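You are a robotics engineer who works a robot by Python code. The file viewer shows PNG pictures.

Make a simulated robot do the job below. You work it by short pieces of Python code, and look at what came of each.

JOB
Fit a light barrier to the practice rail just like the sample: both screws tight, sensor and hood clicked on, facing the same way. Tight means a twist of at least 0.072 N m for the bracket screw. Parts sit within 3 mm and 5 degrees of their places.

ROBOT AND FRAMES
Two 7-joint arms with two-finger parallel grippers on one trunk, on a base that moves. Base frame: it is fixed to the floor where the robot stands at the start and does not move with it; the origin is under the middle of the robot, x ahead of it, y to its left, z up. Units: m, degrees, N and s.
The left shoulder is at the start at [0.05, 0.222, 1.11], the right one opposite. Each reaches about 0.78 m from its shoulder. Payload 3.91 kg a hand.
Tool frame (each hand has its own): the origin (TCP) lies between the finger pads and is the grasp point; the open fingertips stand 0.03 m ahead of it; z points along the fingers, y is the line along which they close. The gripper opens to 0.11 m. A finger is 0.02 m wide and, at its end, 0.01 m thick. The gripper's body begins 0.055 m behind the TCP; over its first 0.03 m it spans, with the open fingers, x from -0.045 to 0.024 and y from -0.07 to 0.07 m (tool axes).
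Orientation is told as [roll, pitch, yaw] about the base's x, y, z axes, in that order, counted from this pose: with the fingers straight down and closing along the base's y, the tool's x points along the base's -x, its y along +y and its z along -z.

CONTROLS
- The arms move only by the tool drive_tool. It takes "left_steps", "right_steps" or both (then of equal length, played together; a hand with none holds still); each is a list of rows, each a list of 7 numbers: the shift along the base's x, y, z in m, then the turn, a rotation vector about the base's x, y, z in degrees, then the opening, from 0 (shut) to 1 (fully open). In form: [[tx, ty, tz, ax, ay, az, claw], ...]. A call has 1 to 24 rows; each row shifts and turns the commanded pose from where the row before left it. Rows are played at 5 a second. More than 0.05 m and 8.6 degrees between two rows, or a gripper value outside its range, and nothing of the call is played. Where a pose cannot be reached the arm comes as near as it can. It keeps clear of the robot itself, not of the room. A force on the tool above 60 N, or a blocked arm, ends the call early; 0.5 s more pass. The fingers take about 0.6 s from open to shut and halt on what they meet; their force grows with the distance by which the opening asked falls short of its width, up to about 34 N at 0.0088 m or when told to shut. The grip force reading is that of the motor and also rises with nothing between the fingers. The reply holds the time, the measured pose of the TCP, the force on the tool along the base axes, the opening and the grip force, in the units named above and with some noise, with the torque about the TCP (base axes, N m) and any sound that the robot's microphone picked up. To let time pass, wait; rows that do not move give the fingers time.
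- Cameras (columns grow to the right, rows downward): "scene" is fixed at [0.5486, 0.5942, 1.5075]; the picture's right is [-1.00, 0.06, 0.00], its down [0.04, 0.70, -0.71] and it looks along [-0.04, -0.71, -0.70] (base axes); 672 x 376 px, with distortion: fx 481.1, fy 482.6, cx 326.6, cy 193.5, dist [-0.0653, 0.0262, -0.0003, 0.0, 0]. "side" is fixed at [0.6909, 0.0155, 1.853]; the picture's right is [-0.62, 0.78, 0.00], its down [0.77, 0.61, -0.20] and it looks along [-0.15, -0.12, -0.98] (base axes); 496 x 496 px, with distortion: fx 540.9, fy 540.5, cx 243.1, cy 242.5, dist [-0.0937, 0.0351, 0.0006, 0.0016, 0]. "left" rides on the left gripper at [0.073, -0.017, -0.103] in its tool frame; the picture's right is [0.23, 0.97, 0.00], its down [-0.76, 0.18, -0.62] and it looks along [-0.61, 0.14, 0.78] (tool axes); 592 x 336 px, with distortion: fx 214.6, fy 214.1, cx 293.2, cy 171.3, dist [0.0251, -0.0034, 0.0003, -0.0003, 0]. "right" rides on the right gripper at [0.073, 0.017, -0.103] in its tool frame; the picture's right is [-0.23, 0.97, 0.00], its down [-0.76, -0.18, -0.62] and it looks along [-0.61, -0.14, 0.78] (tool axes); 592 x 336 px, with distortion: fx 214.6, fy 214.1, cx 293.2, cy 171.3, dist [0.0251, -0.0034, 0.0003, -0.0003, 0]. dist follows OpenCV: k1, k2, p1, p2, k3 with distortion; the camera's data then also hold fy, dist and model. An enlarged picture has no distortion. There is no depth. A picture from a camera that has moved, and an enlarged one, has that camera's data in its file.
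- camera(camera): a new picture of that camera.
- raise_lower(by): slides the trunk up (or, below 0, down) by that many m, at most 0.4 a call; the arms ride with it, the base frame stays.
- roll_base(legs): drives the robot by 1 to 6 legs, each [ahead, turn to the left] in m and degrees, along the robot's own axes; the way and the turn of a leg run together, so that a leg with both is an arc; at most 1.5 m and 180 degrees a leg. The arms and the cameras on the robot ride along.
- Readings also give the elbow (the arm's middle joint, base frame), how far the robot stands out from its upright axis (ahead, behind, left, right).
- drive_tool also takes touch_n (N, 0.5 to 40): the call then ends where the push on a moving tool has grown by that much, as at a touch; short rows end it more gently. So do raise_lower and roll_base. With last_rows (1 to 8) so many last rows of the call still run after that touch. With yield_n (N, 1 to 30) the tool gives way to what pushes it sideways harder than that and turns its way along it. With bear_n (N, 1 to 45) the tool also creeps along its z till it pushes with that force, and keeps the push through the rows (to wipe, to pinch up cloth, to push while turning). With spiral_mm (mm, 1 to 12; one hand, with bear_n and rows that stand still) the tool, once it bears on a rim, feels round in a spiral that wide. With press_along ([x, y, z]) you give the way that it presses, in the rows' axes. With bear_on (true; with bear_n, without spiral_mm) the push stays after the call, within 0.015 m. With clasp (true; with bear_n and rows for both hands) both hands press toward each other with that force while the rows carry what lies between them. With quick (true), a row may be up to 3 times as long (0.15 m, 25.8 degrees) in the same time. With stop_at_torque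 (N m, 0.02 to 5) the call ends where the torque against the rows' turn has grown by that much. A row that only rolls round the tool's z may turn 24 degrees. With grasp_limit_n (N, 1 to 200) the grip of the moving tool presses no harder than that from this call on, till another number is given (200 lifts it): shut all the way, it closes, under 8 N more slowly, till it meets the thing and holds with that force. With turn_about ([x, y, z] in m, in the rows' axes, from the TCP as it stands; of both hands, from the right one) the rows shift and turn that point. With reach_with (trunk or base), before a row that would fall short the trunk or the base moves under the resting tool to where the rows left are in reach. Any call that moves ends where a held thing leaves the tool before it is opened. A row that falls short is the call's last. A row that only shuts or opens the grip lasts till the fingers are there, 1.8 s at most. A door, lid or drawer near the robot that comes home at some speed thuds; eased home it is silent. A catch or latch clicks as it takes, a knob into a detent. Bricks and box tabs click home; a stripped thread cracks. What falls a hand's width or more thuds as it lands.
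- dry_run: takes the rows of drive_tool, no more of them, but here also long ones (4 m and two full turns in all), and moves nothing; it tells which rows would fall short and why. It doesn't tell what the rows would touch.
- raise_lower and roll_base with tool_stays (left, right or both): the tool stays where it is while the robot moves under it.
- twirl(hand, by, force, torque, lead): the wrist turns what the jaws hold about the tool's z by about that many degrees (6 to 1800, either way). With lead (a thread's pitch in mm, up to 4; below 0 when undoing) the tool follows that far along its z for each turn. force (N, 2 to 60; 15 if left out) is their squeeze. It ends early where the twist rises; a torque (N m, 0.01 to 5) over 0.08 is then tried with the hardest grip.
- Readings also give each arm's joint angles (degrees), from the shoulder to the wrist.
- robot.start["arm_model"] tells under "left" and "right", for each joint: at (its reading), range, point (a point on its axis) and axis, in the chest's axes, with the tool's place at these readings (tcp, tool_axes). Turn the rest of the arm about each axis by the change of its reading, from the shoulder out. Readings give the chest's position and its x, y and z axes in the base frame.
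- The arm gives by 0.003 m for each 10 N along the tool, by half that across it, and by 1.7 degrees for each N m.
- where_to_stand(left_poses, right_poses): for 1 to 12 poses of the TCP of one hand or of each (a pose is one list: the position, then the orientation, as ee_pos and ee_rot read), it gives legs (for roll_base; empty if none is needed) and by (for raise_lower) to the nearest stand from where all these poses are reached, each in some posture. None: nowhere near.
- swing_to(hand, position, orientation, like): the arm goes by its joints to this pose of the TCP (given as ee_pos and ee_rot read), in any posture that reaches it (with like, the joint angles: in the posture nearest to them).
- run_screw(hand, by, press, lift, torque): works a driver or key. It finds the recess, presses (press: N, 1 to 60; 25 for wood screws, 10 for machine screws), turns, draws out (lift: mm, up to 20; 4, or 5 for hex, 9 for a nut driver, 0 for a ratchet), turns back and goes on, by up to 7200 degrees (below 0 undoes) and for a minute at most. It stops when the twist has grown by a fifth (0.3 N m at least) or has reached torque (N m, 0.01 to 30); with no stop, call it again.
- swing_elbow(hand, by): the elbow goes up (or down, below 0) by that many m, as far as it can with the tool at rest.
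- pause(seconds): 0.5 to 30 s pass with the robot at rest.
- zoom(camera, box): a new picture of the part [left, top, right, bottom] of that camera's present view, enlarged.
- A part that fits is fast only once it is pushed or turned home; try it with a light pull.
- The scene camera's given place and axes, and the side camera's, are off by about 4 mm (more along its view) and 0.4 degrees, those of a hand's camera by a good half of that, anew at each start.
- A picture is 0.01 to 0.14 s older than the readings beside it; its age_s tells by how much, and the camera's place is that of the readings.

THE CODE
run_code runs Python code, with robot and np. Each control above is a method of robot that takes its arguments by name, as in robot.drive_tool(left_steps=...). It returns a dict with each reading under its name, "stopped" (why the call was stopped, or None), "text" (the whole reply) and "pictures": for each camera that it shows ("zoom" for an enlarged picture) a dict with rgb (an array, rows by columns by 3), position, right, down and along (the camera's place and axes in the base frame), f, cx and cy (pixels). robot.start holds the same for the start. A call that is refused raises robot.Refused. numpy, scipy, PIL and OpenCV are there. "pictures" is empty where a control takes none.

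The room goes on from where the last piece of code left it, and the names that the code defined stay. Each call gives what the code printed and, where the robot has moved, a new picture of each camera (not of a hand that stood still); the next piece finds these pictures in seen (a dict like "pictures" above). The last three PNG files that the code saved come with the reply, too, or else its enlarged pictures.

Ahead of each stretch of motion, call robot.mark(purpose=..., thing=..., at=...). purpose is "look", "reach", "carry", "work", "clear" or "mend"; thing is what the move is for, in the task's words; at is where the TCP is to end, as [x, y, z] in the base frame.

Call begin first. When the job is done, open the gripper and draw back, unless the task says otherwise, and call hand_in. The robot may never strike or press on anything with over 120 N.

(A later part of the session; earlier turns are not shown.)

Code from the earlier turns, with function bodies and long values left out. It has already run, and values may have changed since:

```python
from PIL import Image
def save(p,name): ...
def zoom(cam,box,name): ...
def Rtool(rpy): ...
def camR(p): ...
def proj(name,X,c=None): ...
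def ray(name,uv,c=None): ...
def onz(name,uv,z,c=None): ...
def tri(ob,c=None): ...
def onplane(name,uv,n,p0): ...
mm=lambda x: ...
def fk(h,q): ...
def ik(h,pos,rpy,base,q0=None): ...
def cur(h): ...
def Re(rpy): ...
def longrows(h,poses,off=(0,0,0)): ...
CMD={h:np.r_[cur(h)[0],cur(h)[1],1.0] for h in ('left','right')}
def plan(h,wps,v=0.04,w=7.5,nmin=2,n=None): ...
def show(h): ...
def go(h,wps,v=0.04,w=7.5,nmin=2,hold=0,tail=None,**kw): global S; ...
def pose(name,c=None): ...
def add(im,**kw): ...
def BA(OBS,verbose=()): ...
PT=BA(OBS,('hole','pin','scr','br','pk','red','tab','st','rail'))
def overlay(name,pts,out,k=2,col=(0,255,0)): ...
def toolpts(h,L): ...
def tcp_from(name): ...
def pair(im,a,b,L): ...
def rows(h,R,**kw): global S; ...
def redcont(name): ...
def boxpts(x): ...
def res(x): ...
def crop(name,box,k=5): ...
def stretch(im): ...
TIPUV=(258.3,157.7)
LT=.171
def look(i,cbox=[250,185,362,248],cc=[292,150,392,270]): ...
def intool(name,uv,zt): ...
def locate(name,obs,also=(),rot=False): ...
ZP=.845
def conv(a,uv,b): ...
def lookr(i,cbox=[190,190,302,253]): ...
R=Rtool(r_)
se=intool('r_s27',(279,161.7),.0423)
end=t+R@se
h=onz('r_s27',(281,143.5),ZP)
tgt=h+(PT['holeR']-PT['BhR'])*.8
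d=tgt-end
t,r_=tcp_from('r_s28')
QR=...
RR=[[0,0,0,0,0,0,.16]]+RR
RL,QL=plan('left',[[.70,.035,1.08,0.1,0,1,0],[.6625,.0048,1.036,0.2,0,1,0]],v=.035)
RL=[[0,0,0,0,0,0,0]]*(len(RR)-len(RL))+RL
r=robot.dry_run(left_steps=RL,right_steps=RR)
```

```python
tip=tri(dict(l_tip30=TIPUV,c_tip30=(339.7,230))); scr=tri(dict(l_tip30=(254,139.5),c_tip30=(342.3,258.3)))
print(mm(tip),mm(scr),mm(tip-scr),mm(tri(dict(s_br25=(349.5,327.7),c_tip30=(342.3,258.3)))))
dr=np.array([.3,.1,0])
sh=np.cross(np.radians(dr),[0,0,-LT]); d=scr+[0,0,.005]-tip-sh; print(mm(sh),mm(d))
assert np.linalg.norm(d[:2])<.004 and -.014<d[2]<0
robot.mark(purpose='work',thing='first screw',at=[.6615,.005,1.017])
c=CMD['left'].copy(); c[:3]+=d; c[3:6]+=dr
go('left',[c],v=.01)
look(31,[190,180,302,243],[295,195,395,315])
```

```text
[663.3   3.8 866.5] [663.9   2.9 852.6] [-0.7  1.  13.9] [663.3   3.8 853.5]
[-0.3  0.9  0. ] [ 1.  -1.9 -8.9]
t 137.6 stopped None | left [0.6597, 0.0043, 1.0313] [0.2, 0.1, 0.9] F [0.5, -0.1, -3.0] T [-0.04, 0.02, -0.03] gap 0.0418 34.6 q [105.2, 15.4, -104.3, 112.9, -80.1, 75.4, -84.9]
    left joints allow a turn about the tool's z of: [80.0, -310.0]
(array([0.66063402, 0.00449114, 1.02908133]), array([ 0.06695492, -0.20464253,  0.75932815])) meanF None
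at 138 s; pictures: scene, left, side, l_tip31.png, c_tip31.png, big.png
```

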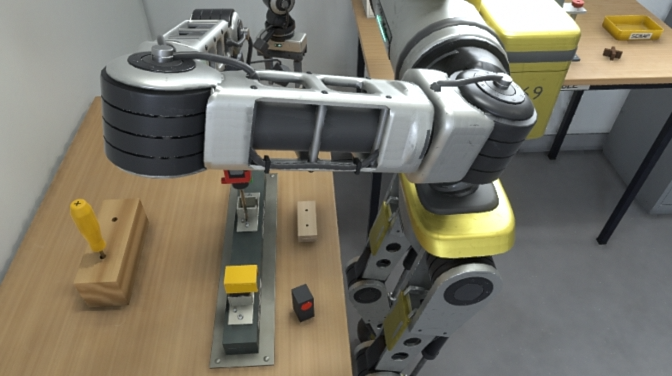

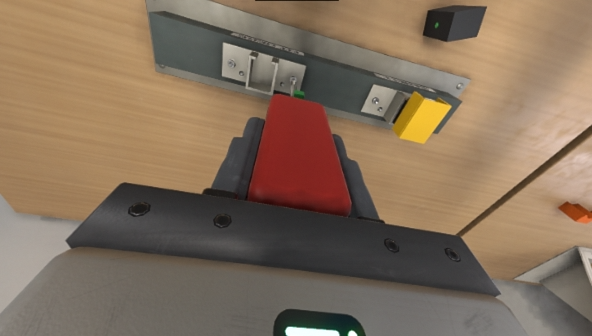

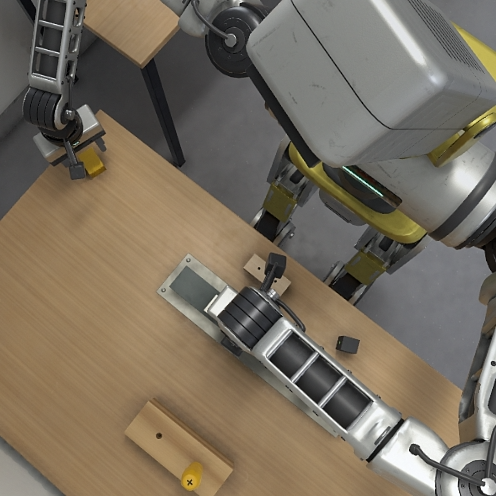

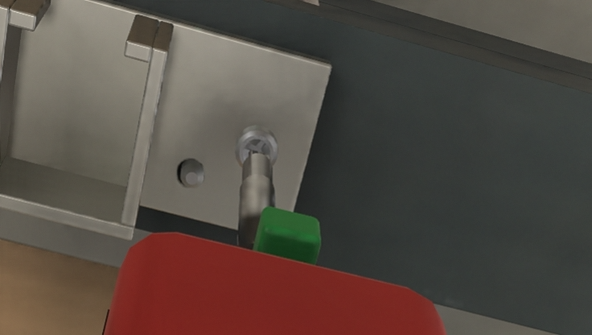

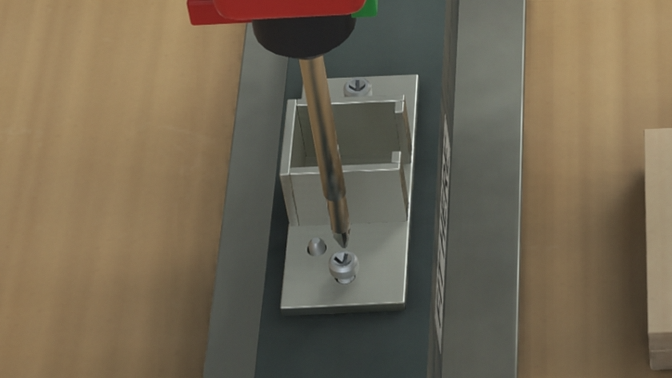

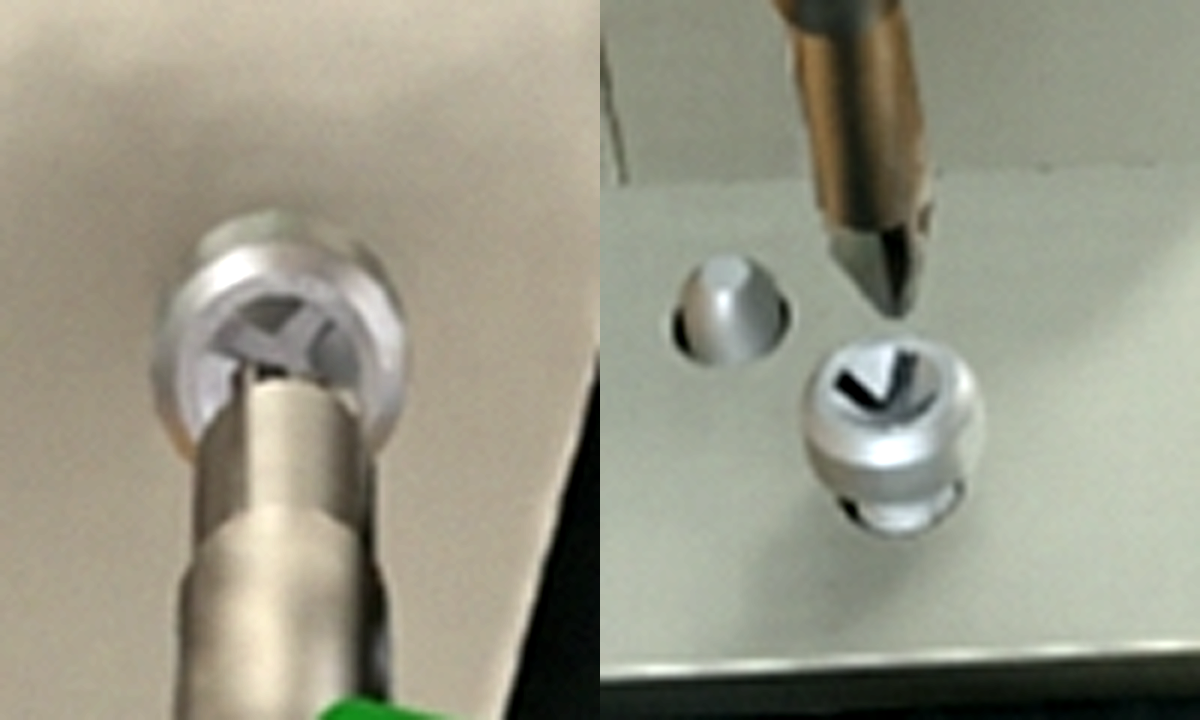

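```python
PRE_L=(np.mean([cur('left')[0],tcp_from('l_tip31')[0]],0),cur('left')[1])
S=robot.run_screw(hand='left',by=3600,press=12,lift=4,torque=0.12); show('left')
look(32,[190,180,302,243],[295,195,395,315])
```

```text
t 158.5 stopped the twist has grown | left [0.6635, 0.0042, 1.0169] [0.2, 0.9, 2.5] F [-0.1, -1.1, -6.9] T [-0.05, 0.06, 0.13] gap 0.0418 34.0 q [103.2, 15.4, -105.1, 111.8, -81.3, 74.9, -84.2]
    heard: click
    turned: 0.0
    stopped: the twist has grown
(array([0.66480496, 0.00425247, 1.0172756 ]), array([-0.04509051,  0.5619891 ,  2.4272831 ])) meanF None
at 159 s; pictures: scene, left, side, l_tip32.png, c_tip32.png, big.png
```

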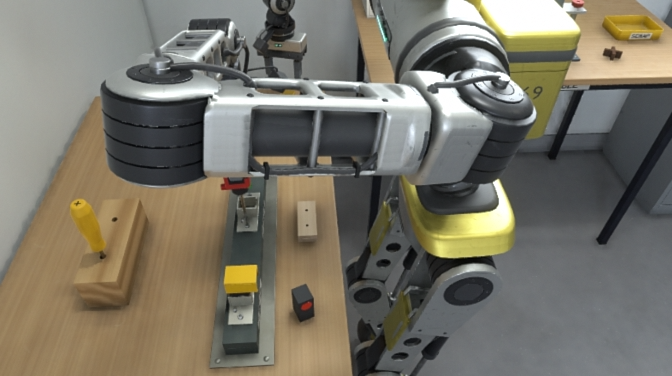

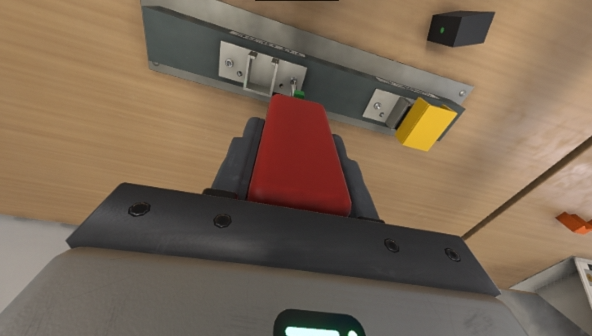

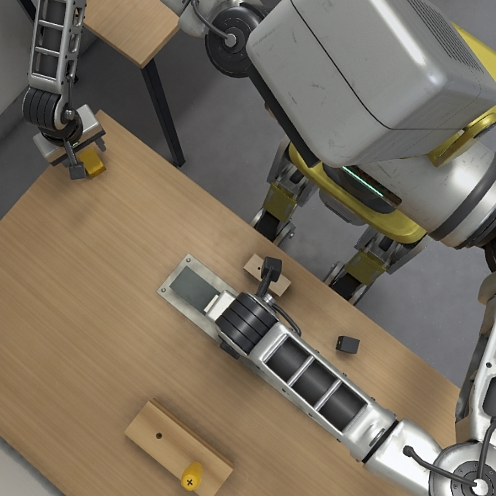

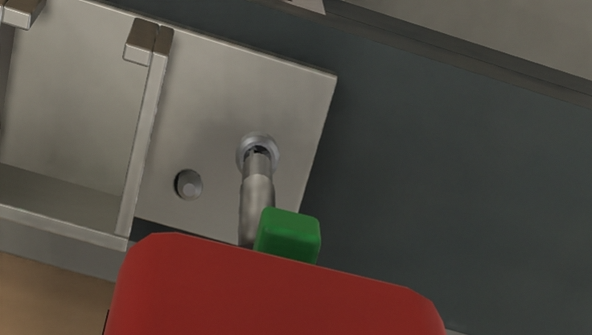

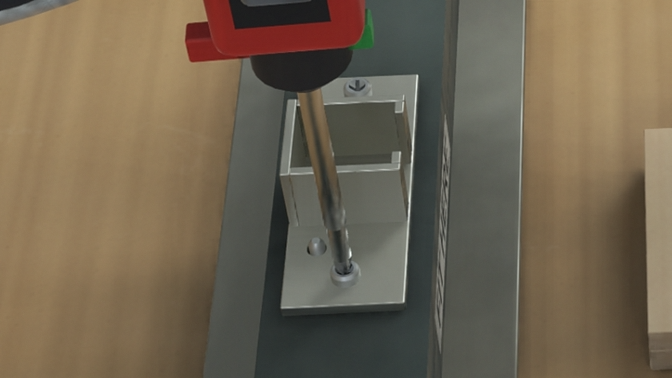

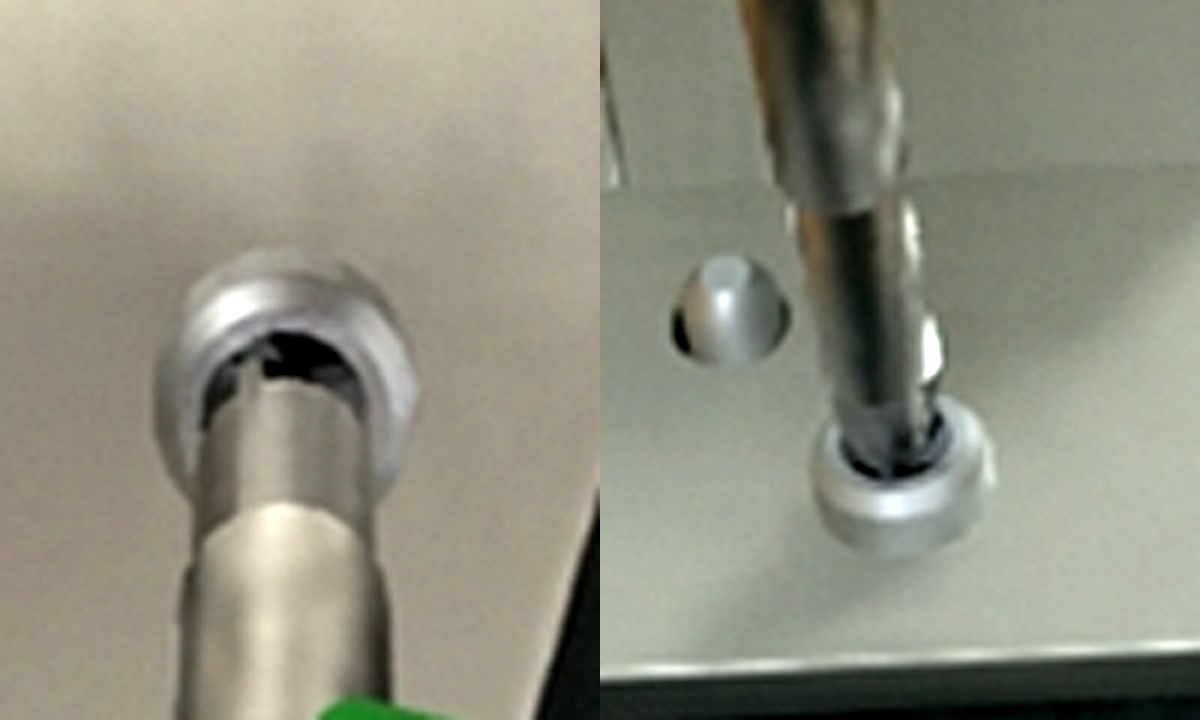

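```python
print(PRE_L, 'head z',mm(tri(dict(s_br10=(347,328.7),c_tip32=(344,268.5)))))
CMD['left']=np.array([.664,.0043,1.018,.15,.8,2.3,0])
robot.mark(purpose='reach',thing='second screw',at=[.6603,-.0714,1.030])
R1=[[0,0,.003,0,0,.5,0],[0,0,.007,0,0,0,0]]
CMD['left']+=[0,0,.01,0,0,.5,0]
R2,Q=plan('left',[[.663,.000,1.047,.2,.5,2.5,0],[.6617,-.034,1.058,.2,.3,2,0],[.6605,-.067,1.049,.2,.1,1.5,0],[.6603,-.0714,1.030,.2,.1,1.5,0]],v=.018)
S=robot.drive_tool(left_steps=R1+R2); CMD['left']=Q[-1].copy(); show('left')
look(33,[190,180,302,243],[305,20,405,140])
```

```text
(array([0.66016701, 0.00439557, 1.03019066]), array([0.2, 0.1, 0.9])) head z [663.7   3.3 848.2]
t 160.9 stopped None | left [0.6602, -0.0723, 1.0307] [0.3, -0.2, 1.5] F [-0.8, -0.2, -2.7] T [0.02, 0.02, 0.01] gap 0.0418 33.8 q [103.0, 1.0, -101.5, 99.6, -78.8, 77.3, -82.7]
    left joints allow a turn about the tool's z of: [90.0, -280.0]
(array([ 0.66131842, -0.07223316,  1.03034683]), array([ 0.12387777, -0.32040558,  1.44053937])) meanF None
at 161 s; pictures: scene, left, side, l_tip33.png, c_tip33.png, big.png
```

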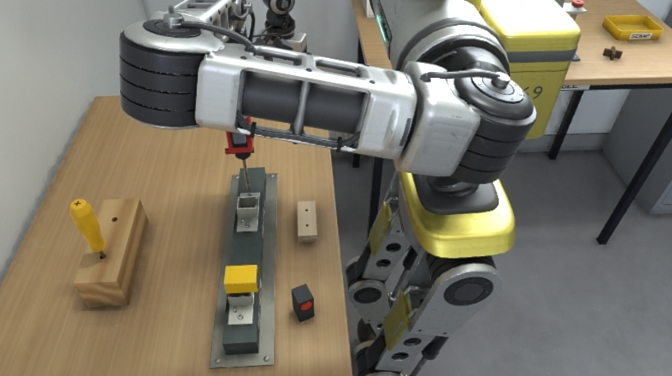

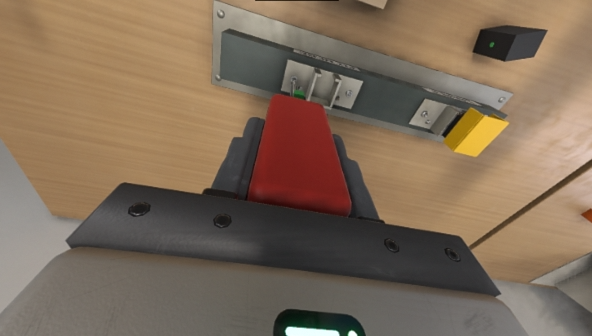

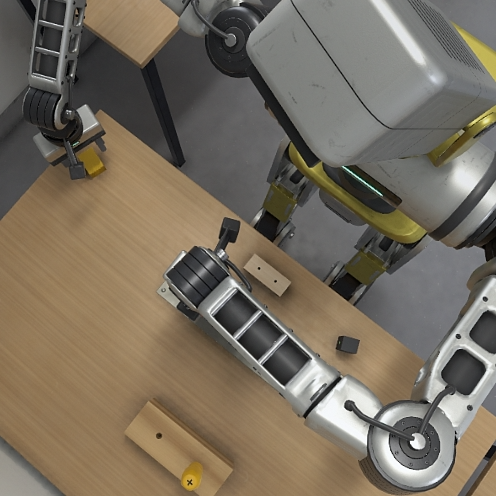

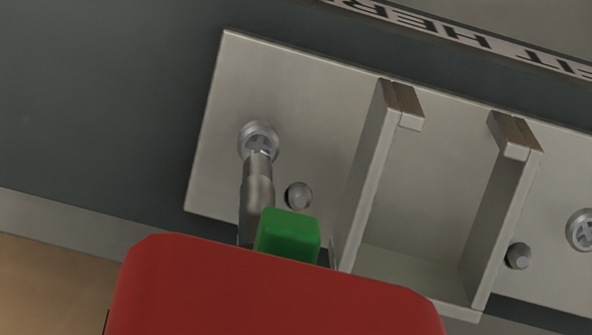

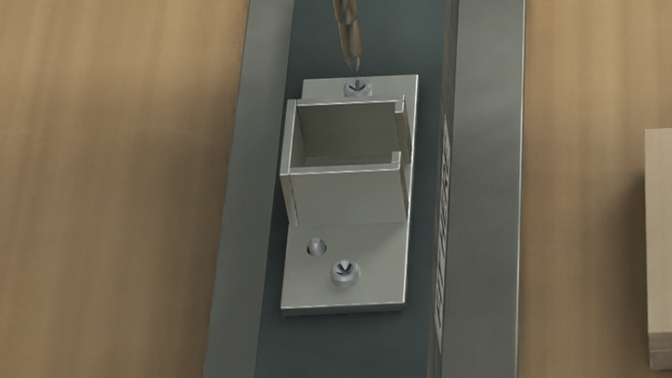

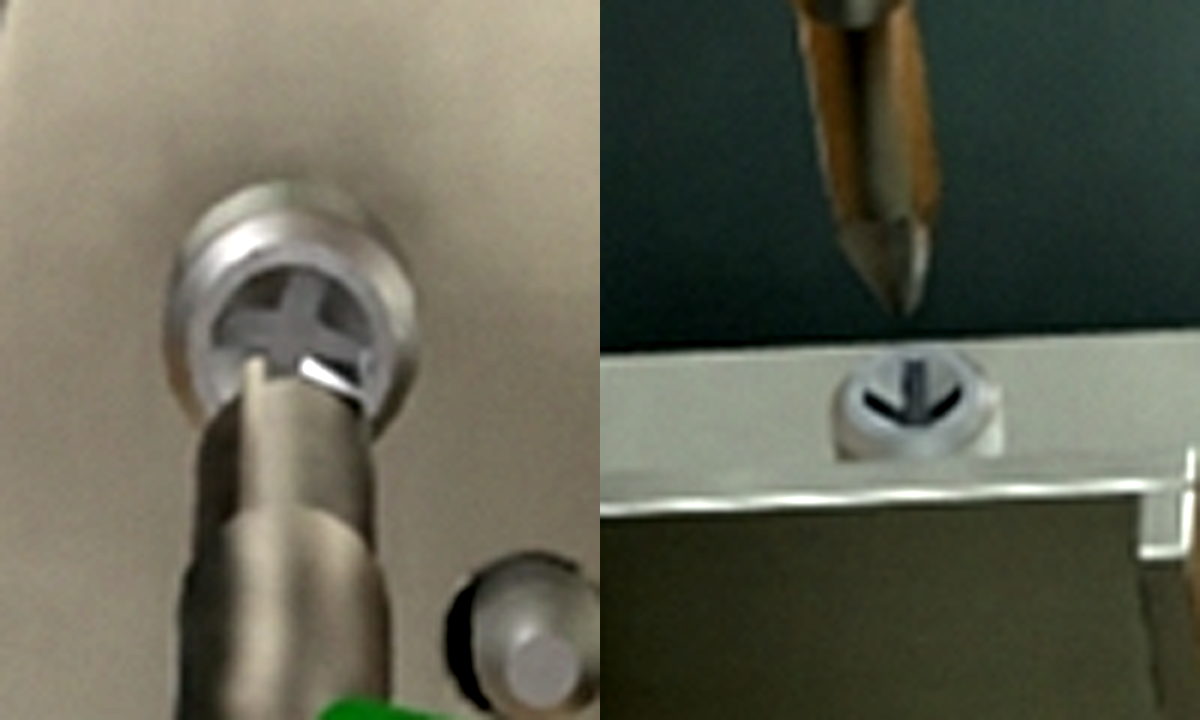

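```python
tip=tri(dict(l_tip33=TIPUV,c_tip33=(355.5,71.5))); scr=tri(dict(l_tip33=(258,146.3),c_tip33=(356.7,84.3))); print(mm(tip),mm(scr),mm(tip-scr))
assert np.linalg.norm((tip-scr)[:2])<.0018
robot.mark(purpose='work',thing='second screw',at=[.661,-.072,1.017])
S=robot.run_screw(hand='left',by=3600,press=12,lift=4,torque=0.12); show('left')
look(34,[190,180,302,243],[305,20,405,140])
```

```text
[663.2 -72.8 858.7] [663.1 -73.  852.5] [0.1 0.2 6.2]
t 184.3 stopped the twist has grown | left [0.6627, -0.0719, 1.0169] [0.2, 0.5, 2.8] F [0.2, 0.0, -6.5] T [-0.02, 0.02, 0.13] gap 0.0418 33.9 q [101.2, 1.1, -102.5, 99.0, -80.0, 76.4, -81.8]
    heard: click
    turned: 0.0
    stopped: the twist has grown
(array([ 0.66280457, -0.0724593 ,  1.01749702]), array([0.02356187, 0.32306723, 2.78484203])) meanF None
at 184 s; pictures: scene, left, side, l_tip34.png, c_tip34.png, big.png
```

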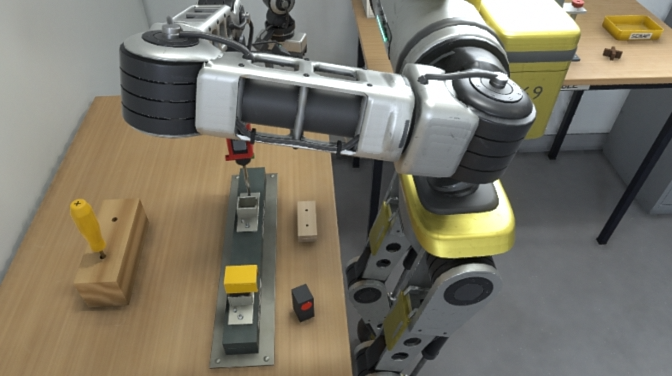

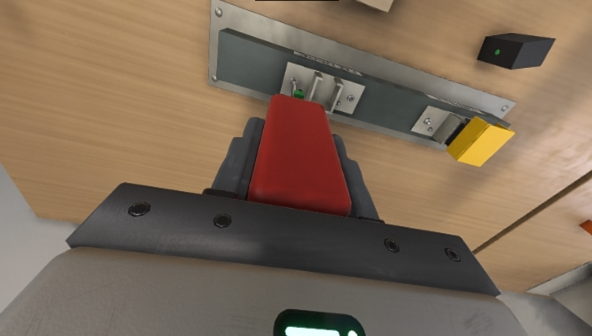

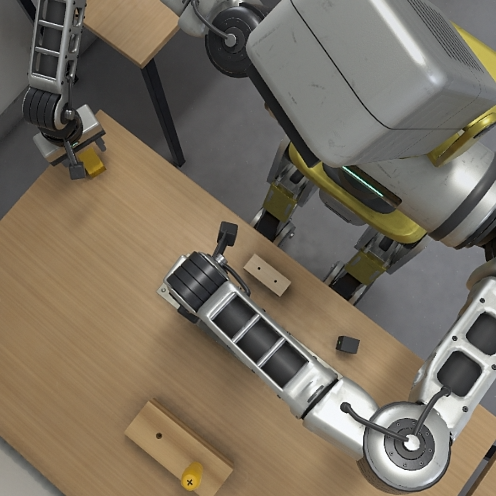

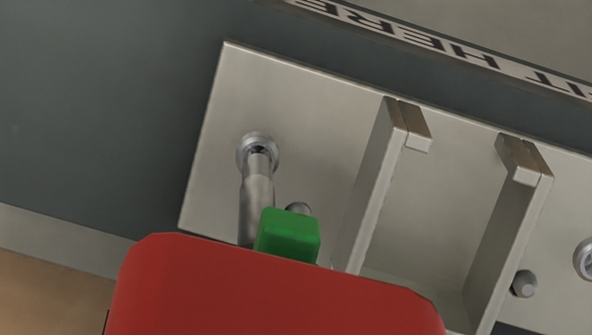

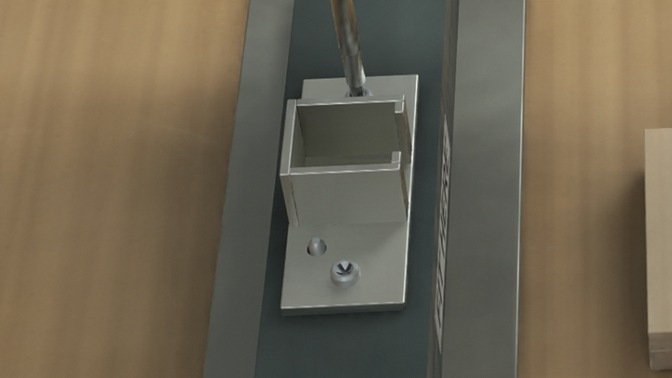

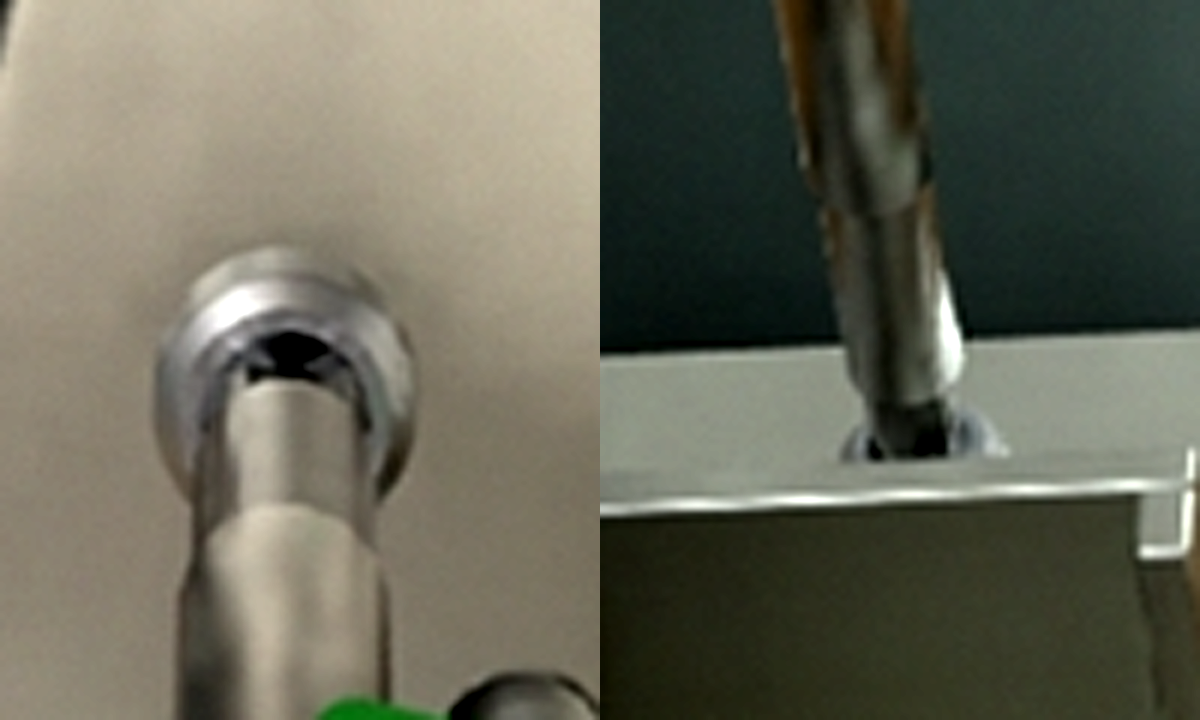

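```python
CMD['left']=np.array([.6627,-.0721,1.018,.15,.5,2.6,0])
robot.mark(purpose='carry',thing='electric driver',at=[.901,-.0035,.979])
R1=[[0,0,.003,0,0,.5,0],[0,0,.007,0,0,0,0]]
CMD['left']+=[0,0,.01,0,0,.5,0]
R2,Q=plan('left',[[.675,-.072,1.052,.2,.4,2.8,0],[.80,-.035,1.072,.2,.2,2,0],[.9005,-.0032,1.054,.2,.1,1.0,0]],v=.035)
S=robot.drive_tool(left_steps=R1+R2); CMD['left']=Q[-1].copy(); show('left')
look(35,[55,175,167,238],[295,190,395,310])
zoom('side',[188,276,272,360],'s_br35');
```

```text
t 187.0 stopped None | left [0.9008, -0.0017, 1.0545] [0.3, 0.2, 1.2] F [-0.3, -0.3, -2.3] T [-0.01, -0.03, -0.02] gap 0.0418 33.7 q [96.0, -6.4, -99.7, 35.3, -78.3, 89.3, -137.8]
    left joints allow a turn about the tool's z of: [30.0, -310.0]
(array([ 0.90136491, -0.00151083,  1.0540707 ]), array([ 0.28667081, -0.14443782,  1.2343257 ])) meanF None
at 187 s; pictures: scene, left, side, c_tip35.png, big.png, s_br35.png
```

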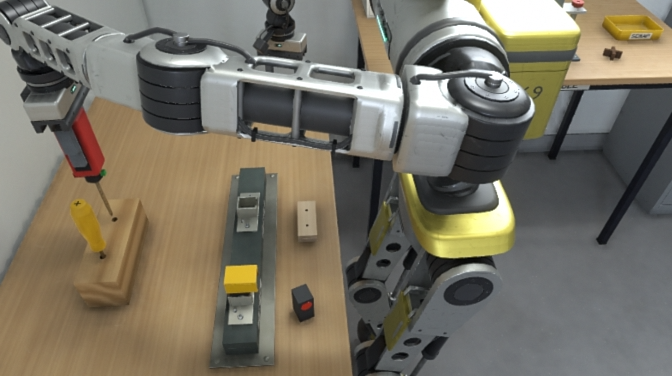

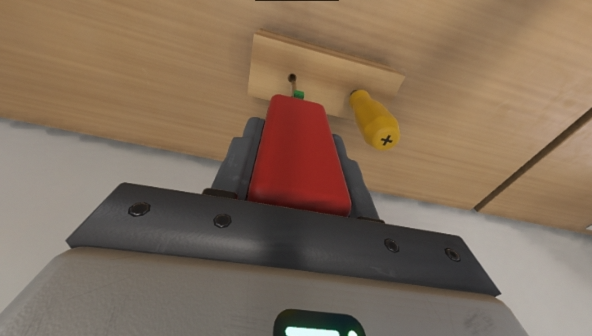

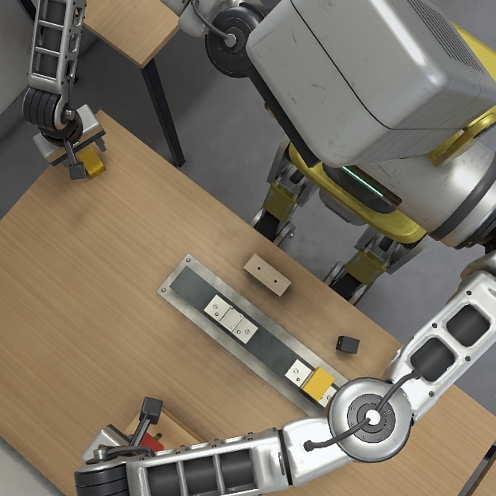

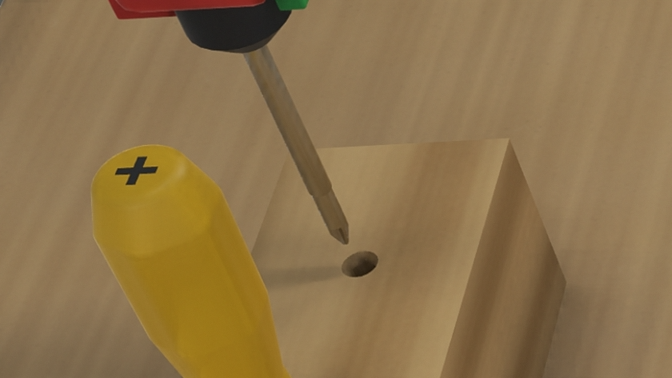

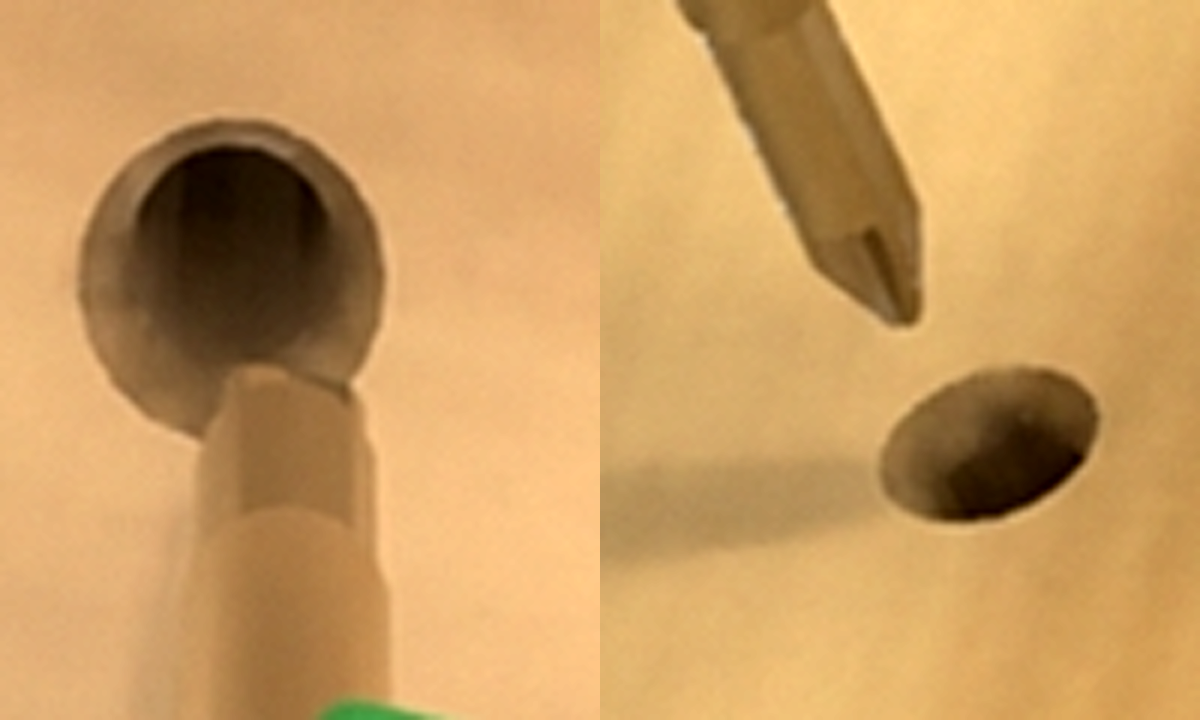

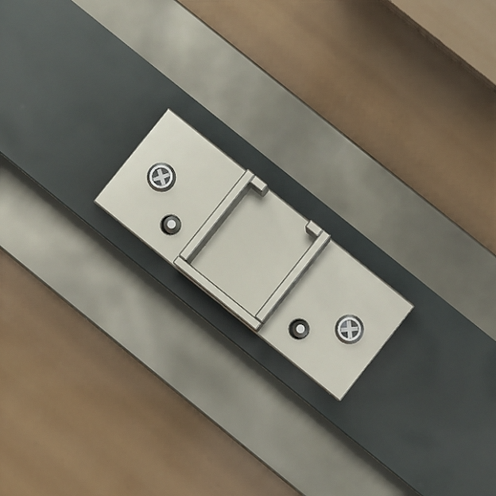

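```python
tip=tri(dict(l_tip35=TIPUV,c_tip35=(345,242.5))); h=tri(dict(l_tip35=(248.3,136.3),c_tip35=(359.6,263.6))); d=h-tip; print(mm(tip),mm(h),mm(d))
assert np.linalg.norm(d[:2])<.004
rows('left',[[float(d[0]),float(d[1]),-.004,0,0,0,0]]+[[0,0,-.005,0,0,0,0]]*13+[[0,0,-.003,0,0,0,0],[0,0,-.002,0,0,0,0],[0,0,-.0015,0,0,0,0],[0,0,-.001,0,0,0,0]],touch_n=6)
zoom('scene',[30,125,190,245],'c_drv36'); zoom('left',[170,40,420,230],'l_drv36'); print(tcp_from('l_drv36'))
```

```text
[902.1  -1.8 883.2] [901.8  -4.  871.2] [ -0.3  -2.2 -12. ]
t 188.9 stopped stopped in row 7 (left hand): the force on the tool changed by as much as was asked; the commanded pose now lies on the row's line, as far along as the tool got | left [0.9001, -0.0052, 1.0319] [0.4, 0.1, 1.4] F [0.2, 0.1, -2.8] T [0.0, 0.0, -0.03] gap 0.0418 34.1 q [93.7, -6.6, -100.4, 35.6, -79.3, 87.1, -137.2]
    left joints allow a turn about the tool's z of: [30.0, -310.0]
    stopped in row 7 (left hand): the force on the tool changed by as much as was asked; the commanded pose now lies on the row's line, as far along as the tool got
(array([ 0.90111591, -0.00377423,  1.03165344]), array([ 0.17906667, -0.0782574 ,  1.33864248]))
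at 189 s; pictures: scene, left, side, c_drv36.png, l_drv36.png
```

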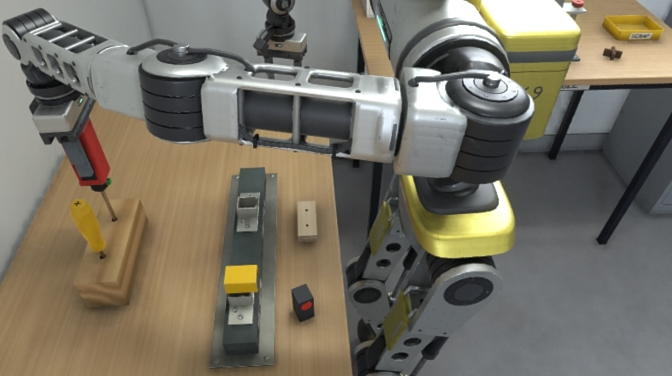

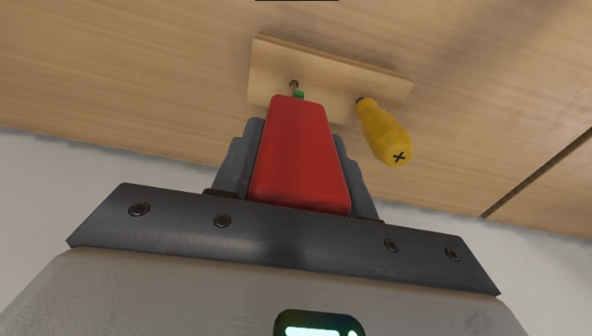

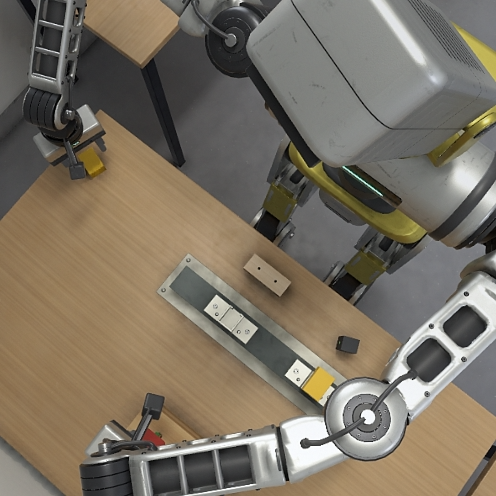

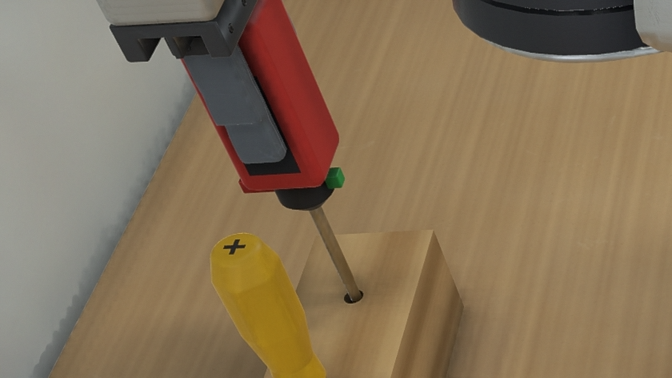

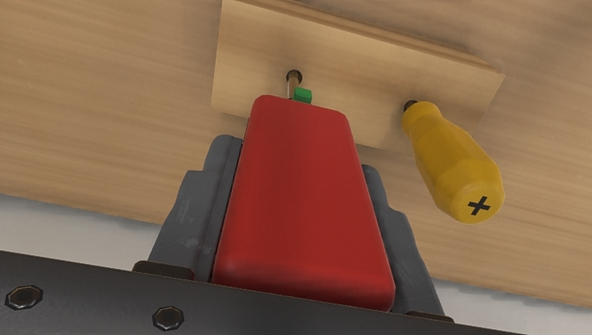

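```python
zoom('left',[250,55,350,111],'l_tip37'); zoom('scene',[55,175,167,238],'c_tip37')
Image.fromarray(np.hstack([stretch(crop('l_tip37',[210,120,310,240],6)),stretch(crop('c_tip37',[300,190,400,310],6))])).save('big.png')
print(proj('c_tip37',np.array([h+[0,0,z] for z in (0,.01,.02,.04,.07)])))
```

```text
[[357.82108085 263.71018847]
 [347.47604334 241.70220022]
 [336.95911841 219.3285394 ]
 [315.3921808  173.44712919]
 [281.63974479 101.64234216]]
at 189 s; pictures: l_tip37.png, c_tip37.png, big.png
```

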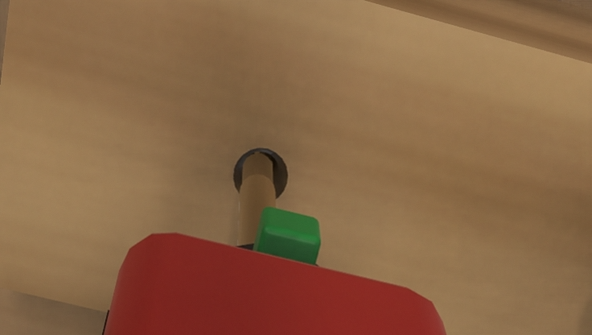

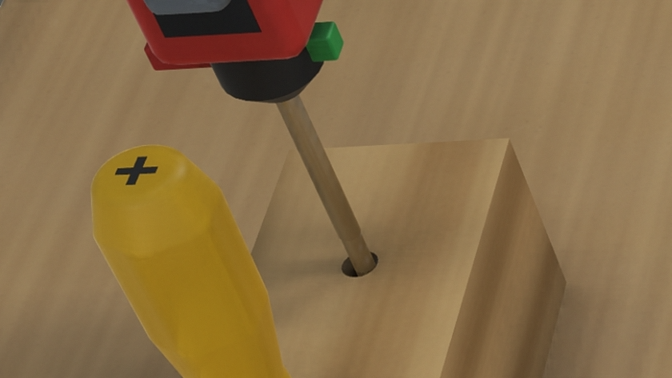

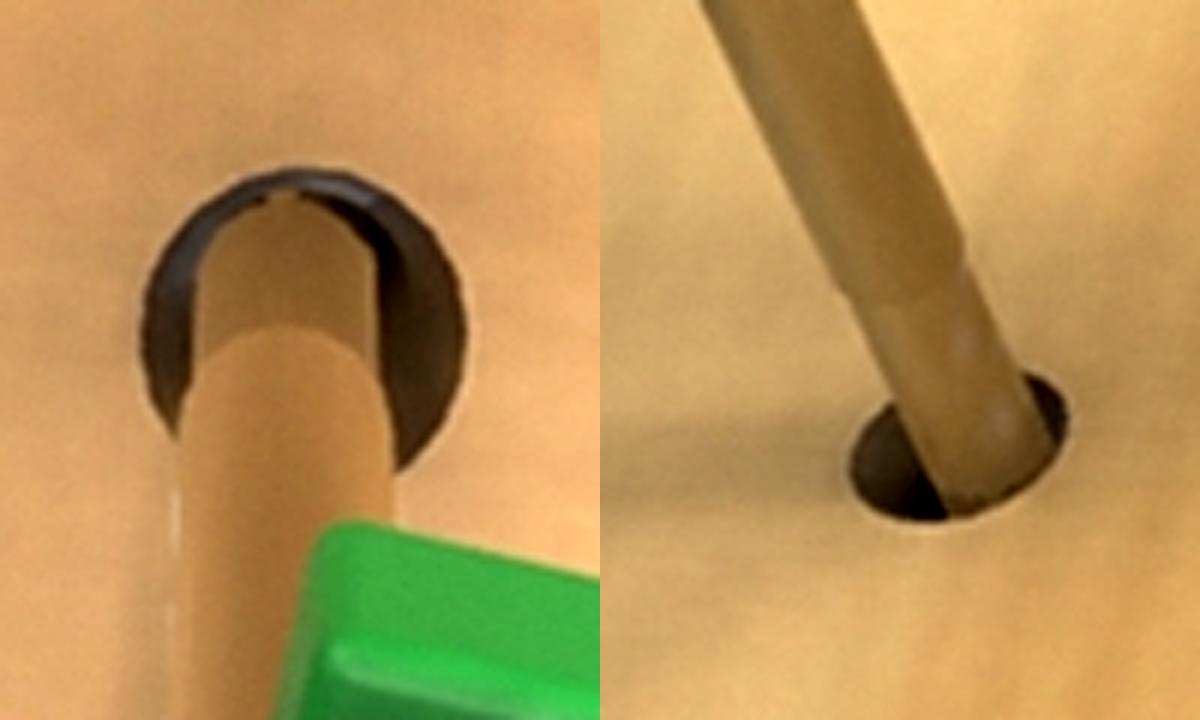

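```python
rows('left',[[.0004,.0006,-.001,0,0,0,0],[0,0,-.002,0,0,0,0]]+[[0,0,-.003,0,0,0,0]]*5+[[0,0,-.005,0,0,0,0]]*6+[[0,0,-.003,0,0,0,0],[0,0,-.002,0,0,0,0],[0,0,-.001,0,0,0,0]],touch_n=6)
zoom('scene',[30,125,190,245],'c_drv38'); zoom('left',[170,40,420,230],'l_drv38'); print(tcp_from('l_drv38'))
```

```text
t 192.4 stopped None | left [0.9011, -0.0049, 0.9784] [0.1, 0.1, 1.4] F [0.4, -0.2, -2.8] T [0.03, -0.05, 0.02] gap 0.0418 33.9 q [88.2, -7.4, -102.0, 33.4, -81.2, 82.2, -138.4]
    left joints allow a turn about the tool's z of: [30.0, -310.0]
(array([ 0.90186732, -0.00403853,  0.97764669]), array([-0.10155822, -0.21656922,  1.36547373]))
at 192 s; pictures: scene, left, side, c_drv38.png, l_drv38.png
```

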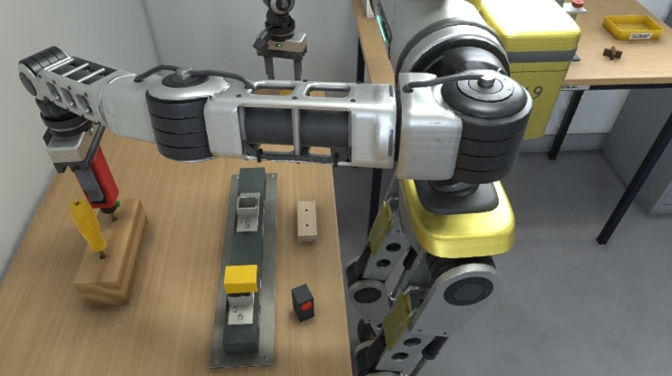

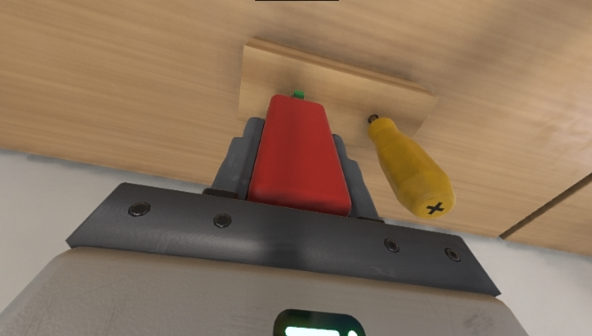

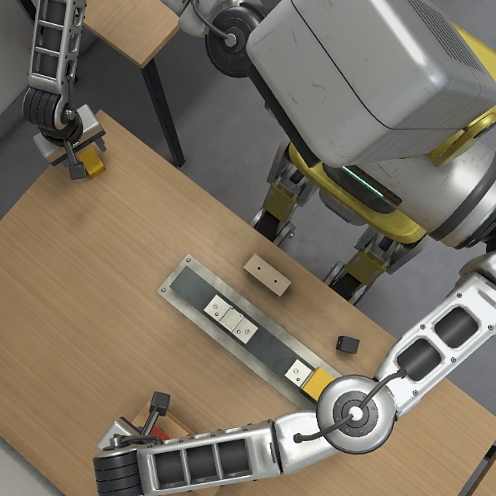

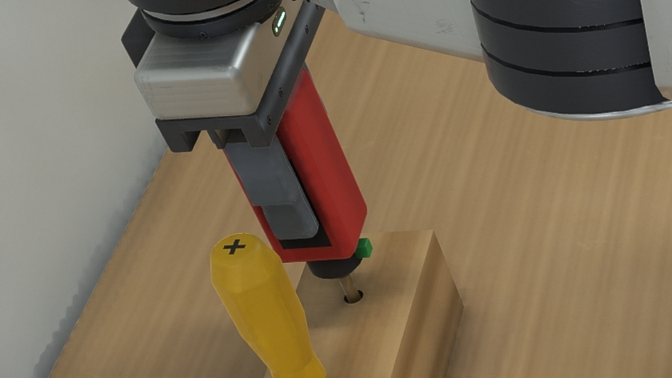

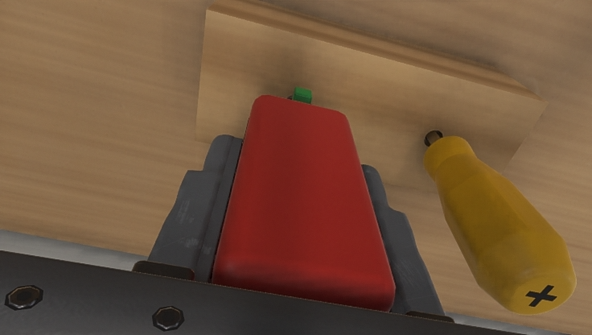

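```python
SC=np.mean([PT['sen_'+k] for k in 'ABCD'],0); d=PT['sen_B']+PT['sen_C']-PT['sen_A']-PT['sen_D']; d2=PT['sen_D']+PT['sen_C']-PT['sen_A']-PT['sen_B']
syaw=(np.degrees(np.arctan2(d[1],d[0]))-180+np.degrees(np.arctan2(d2[1],d2[0]))-90)/2; print(mm(SC),syaw)
CMD['left']=np.array([.9013,-.0045,.978,.1,.1,1.4,.58])
R,Q=plan('left',[[.885,-.0047,1.04,0,0,1.2,.58],[.83,.005,1.065,0,0,-6,.55],[.61,.152,.975,0,0,-62,.46],[SC[0]-.002,SC[1]+.002,.908,0,0,syaw,.46]],v=.04)
R=[[0,0,0,0,0,0,.58]]+R
r=robot.dry_run(left_steps=R); print(len(R),r['text'])
if r['text'].startswith('every row'):
    robot.mark(purpose='reach',thing='sensor',at=[float(SC[0]),float(SC[1]),.864])
    S=robot.drive_tool(left_steps=R); CMD['left']=Q[-1].copy(); show('left')
    zoom('left',[200,70,400,183],'l_sen39'); print(tcp_from('l_sen39'))
    print({n:np.round(proj('l_sen39',PT[n]),1).tolist() for n in PT if n.startswith(('sen','tab_sen'))})
    zoom('side',[115,376,245,496],'s_drv39')
```

```text
[566.1 164.4 859.3] -67.73583226038748
16 every row is in reach
t 196.4 stopped None | left [0.5635, 0.1659, 0.9073] [0.1, 0.2, -67.7] F [0.1, -1.3, -0.1] T [0.01, -0.01, 0.02] gap 0.0511 0.0 q [84.3, 49.9, -118.6, 142.3, -119.4, 73.9, -150.1]
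    left joints allow a turn about the tool's z of: [30.0, -350.0]
(array([0.56270276, 0.16741817, 0.90752832]), array([  0.04832239,  -0.08933438, -67.66944172]))
{'sen_A': [228.0, 220.0], 'sen_B': [250.4, 119.6], 'sen_C': [349.2, 141.7], 'sen_D': [318.6, 238.9], 'tab_senA': [238.0, 135.1], 'tab_senB': [255.8, 49.5], 'tab_senD': [309.5, 151.4]}
at 196 s; pictures: scene, left, side, l_sen39.png, s_drv39.png
```

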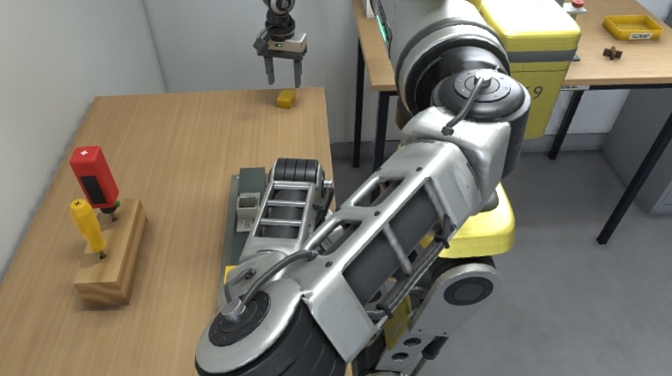

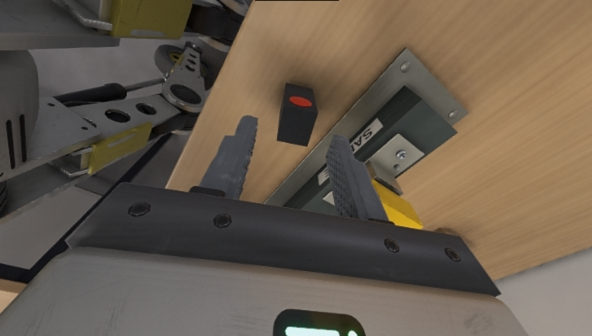

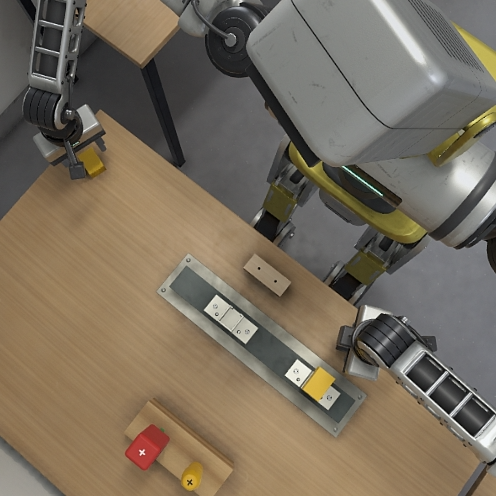

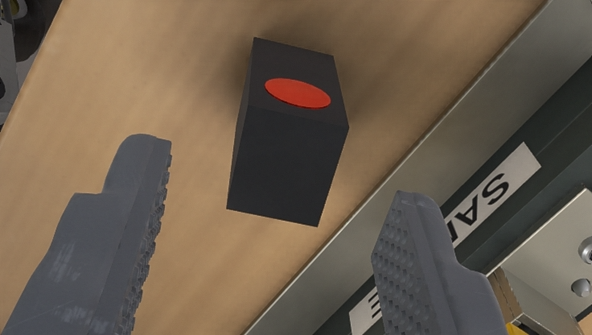

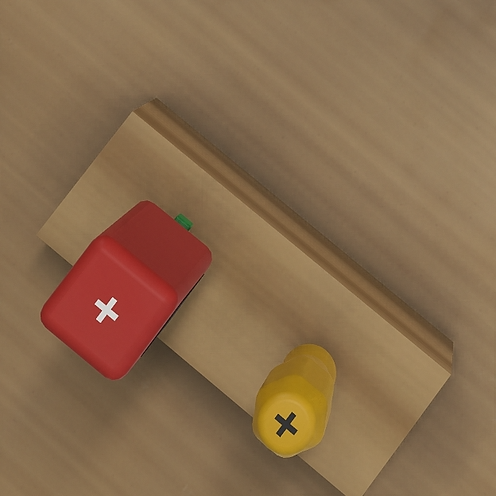

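```python
PT['tab_senC']=PT['sen_C'].copy(); PT['tab_senC'][2]=.8026
locate('l_sen39',[('sen_A',(226,209)),('sen_B',(247.5,106)),('sen_C',(349,127)),('sen_D',(318.5,227)),('tab_senB',(253.5,37)),('tab_senC',(333.5,55.5))])
t,r_=tcp_from('l_sen39'); R=Rtool(r_); print('sensor top in tool',mm(R.T@(SC-t)))
a,b=onz('l_sen39',(226,209),SC[2]),onz('l_sen39',(318.5,227),SC[2]); print('yaw',np.degrees(np.arctan2((b-a)[1],(b-a)[0]))-90,r_)
d=SC-(t+R@np.array([.0005,-.001,.004])); print(mm(d))
assert np.linalg.norm(d[:2])<.006
c=CMD['left'].copy(); c[:3]+=d; c[6]=.4; c[4]-=.15; c[5]+=.25
go('left',[c],v=.02,tail=[[0,0,0,0,0,0,.4],[0,0,0,0,0,0,0.0],[0,0,0,0,0,0,0.0]])
zoom('left',[200,70,400,183],'l_sen40'); print(tcp_from('l_sen40'))
```

```text
camera shift [ 2.6 -2.9 -0.4] res [-0.2 -0.5  0.9 -1.  -0.2  0.8 -0.7  0.9  0.8  0.2 -0.7 -0.2] tcp [565.3 164.5 907.1]
sensor top in tool [-0.3  0.7 47.8]
yaw -67.19325074898636 [  0.04832239  -0.08933438 -67.66944172]
[  1.9  -0.1 -43.8]
t 198.2 stopped None | left [0.5663, 0.1689, 0.8638] [0.0, -0.1, -67.7] F [-0.5, -0.5, 0.3] T [0.01, 0.01, 0.02] gap 0.0247 33.9 q [78.1, 48.5, -121.8, 136.4, -127.0, 69.5, -150.8]
    left joints allow a turn about the tool's z of: [30.0, -360.0]
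(array([0.56729075, 0.16804994, 0.86279911]), array([ -0.1364175 ,  -0.42109578, -67.79048491]))
at 198 s; pictures: scene, left, side, l_sen40.png
```

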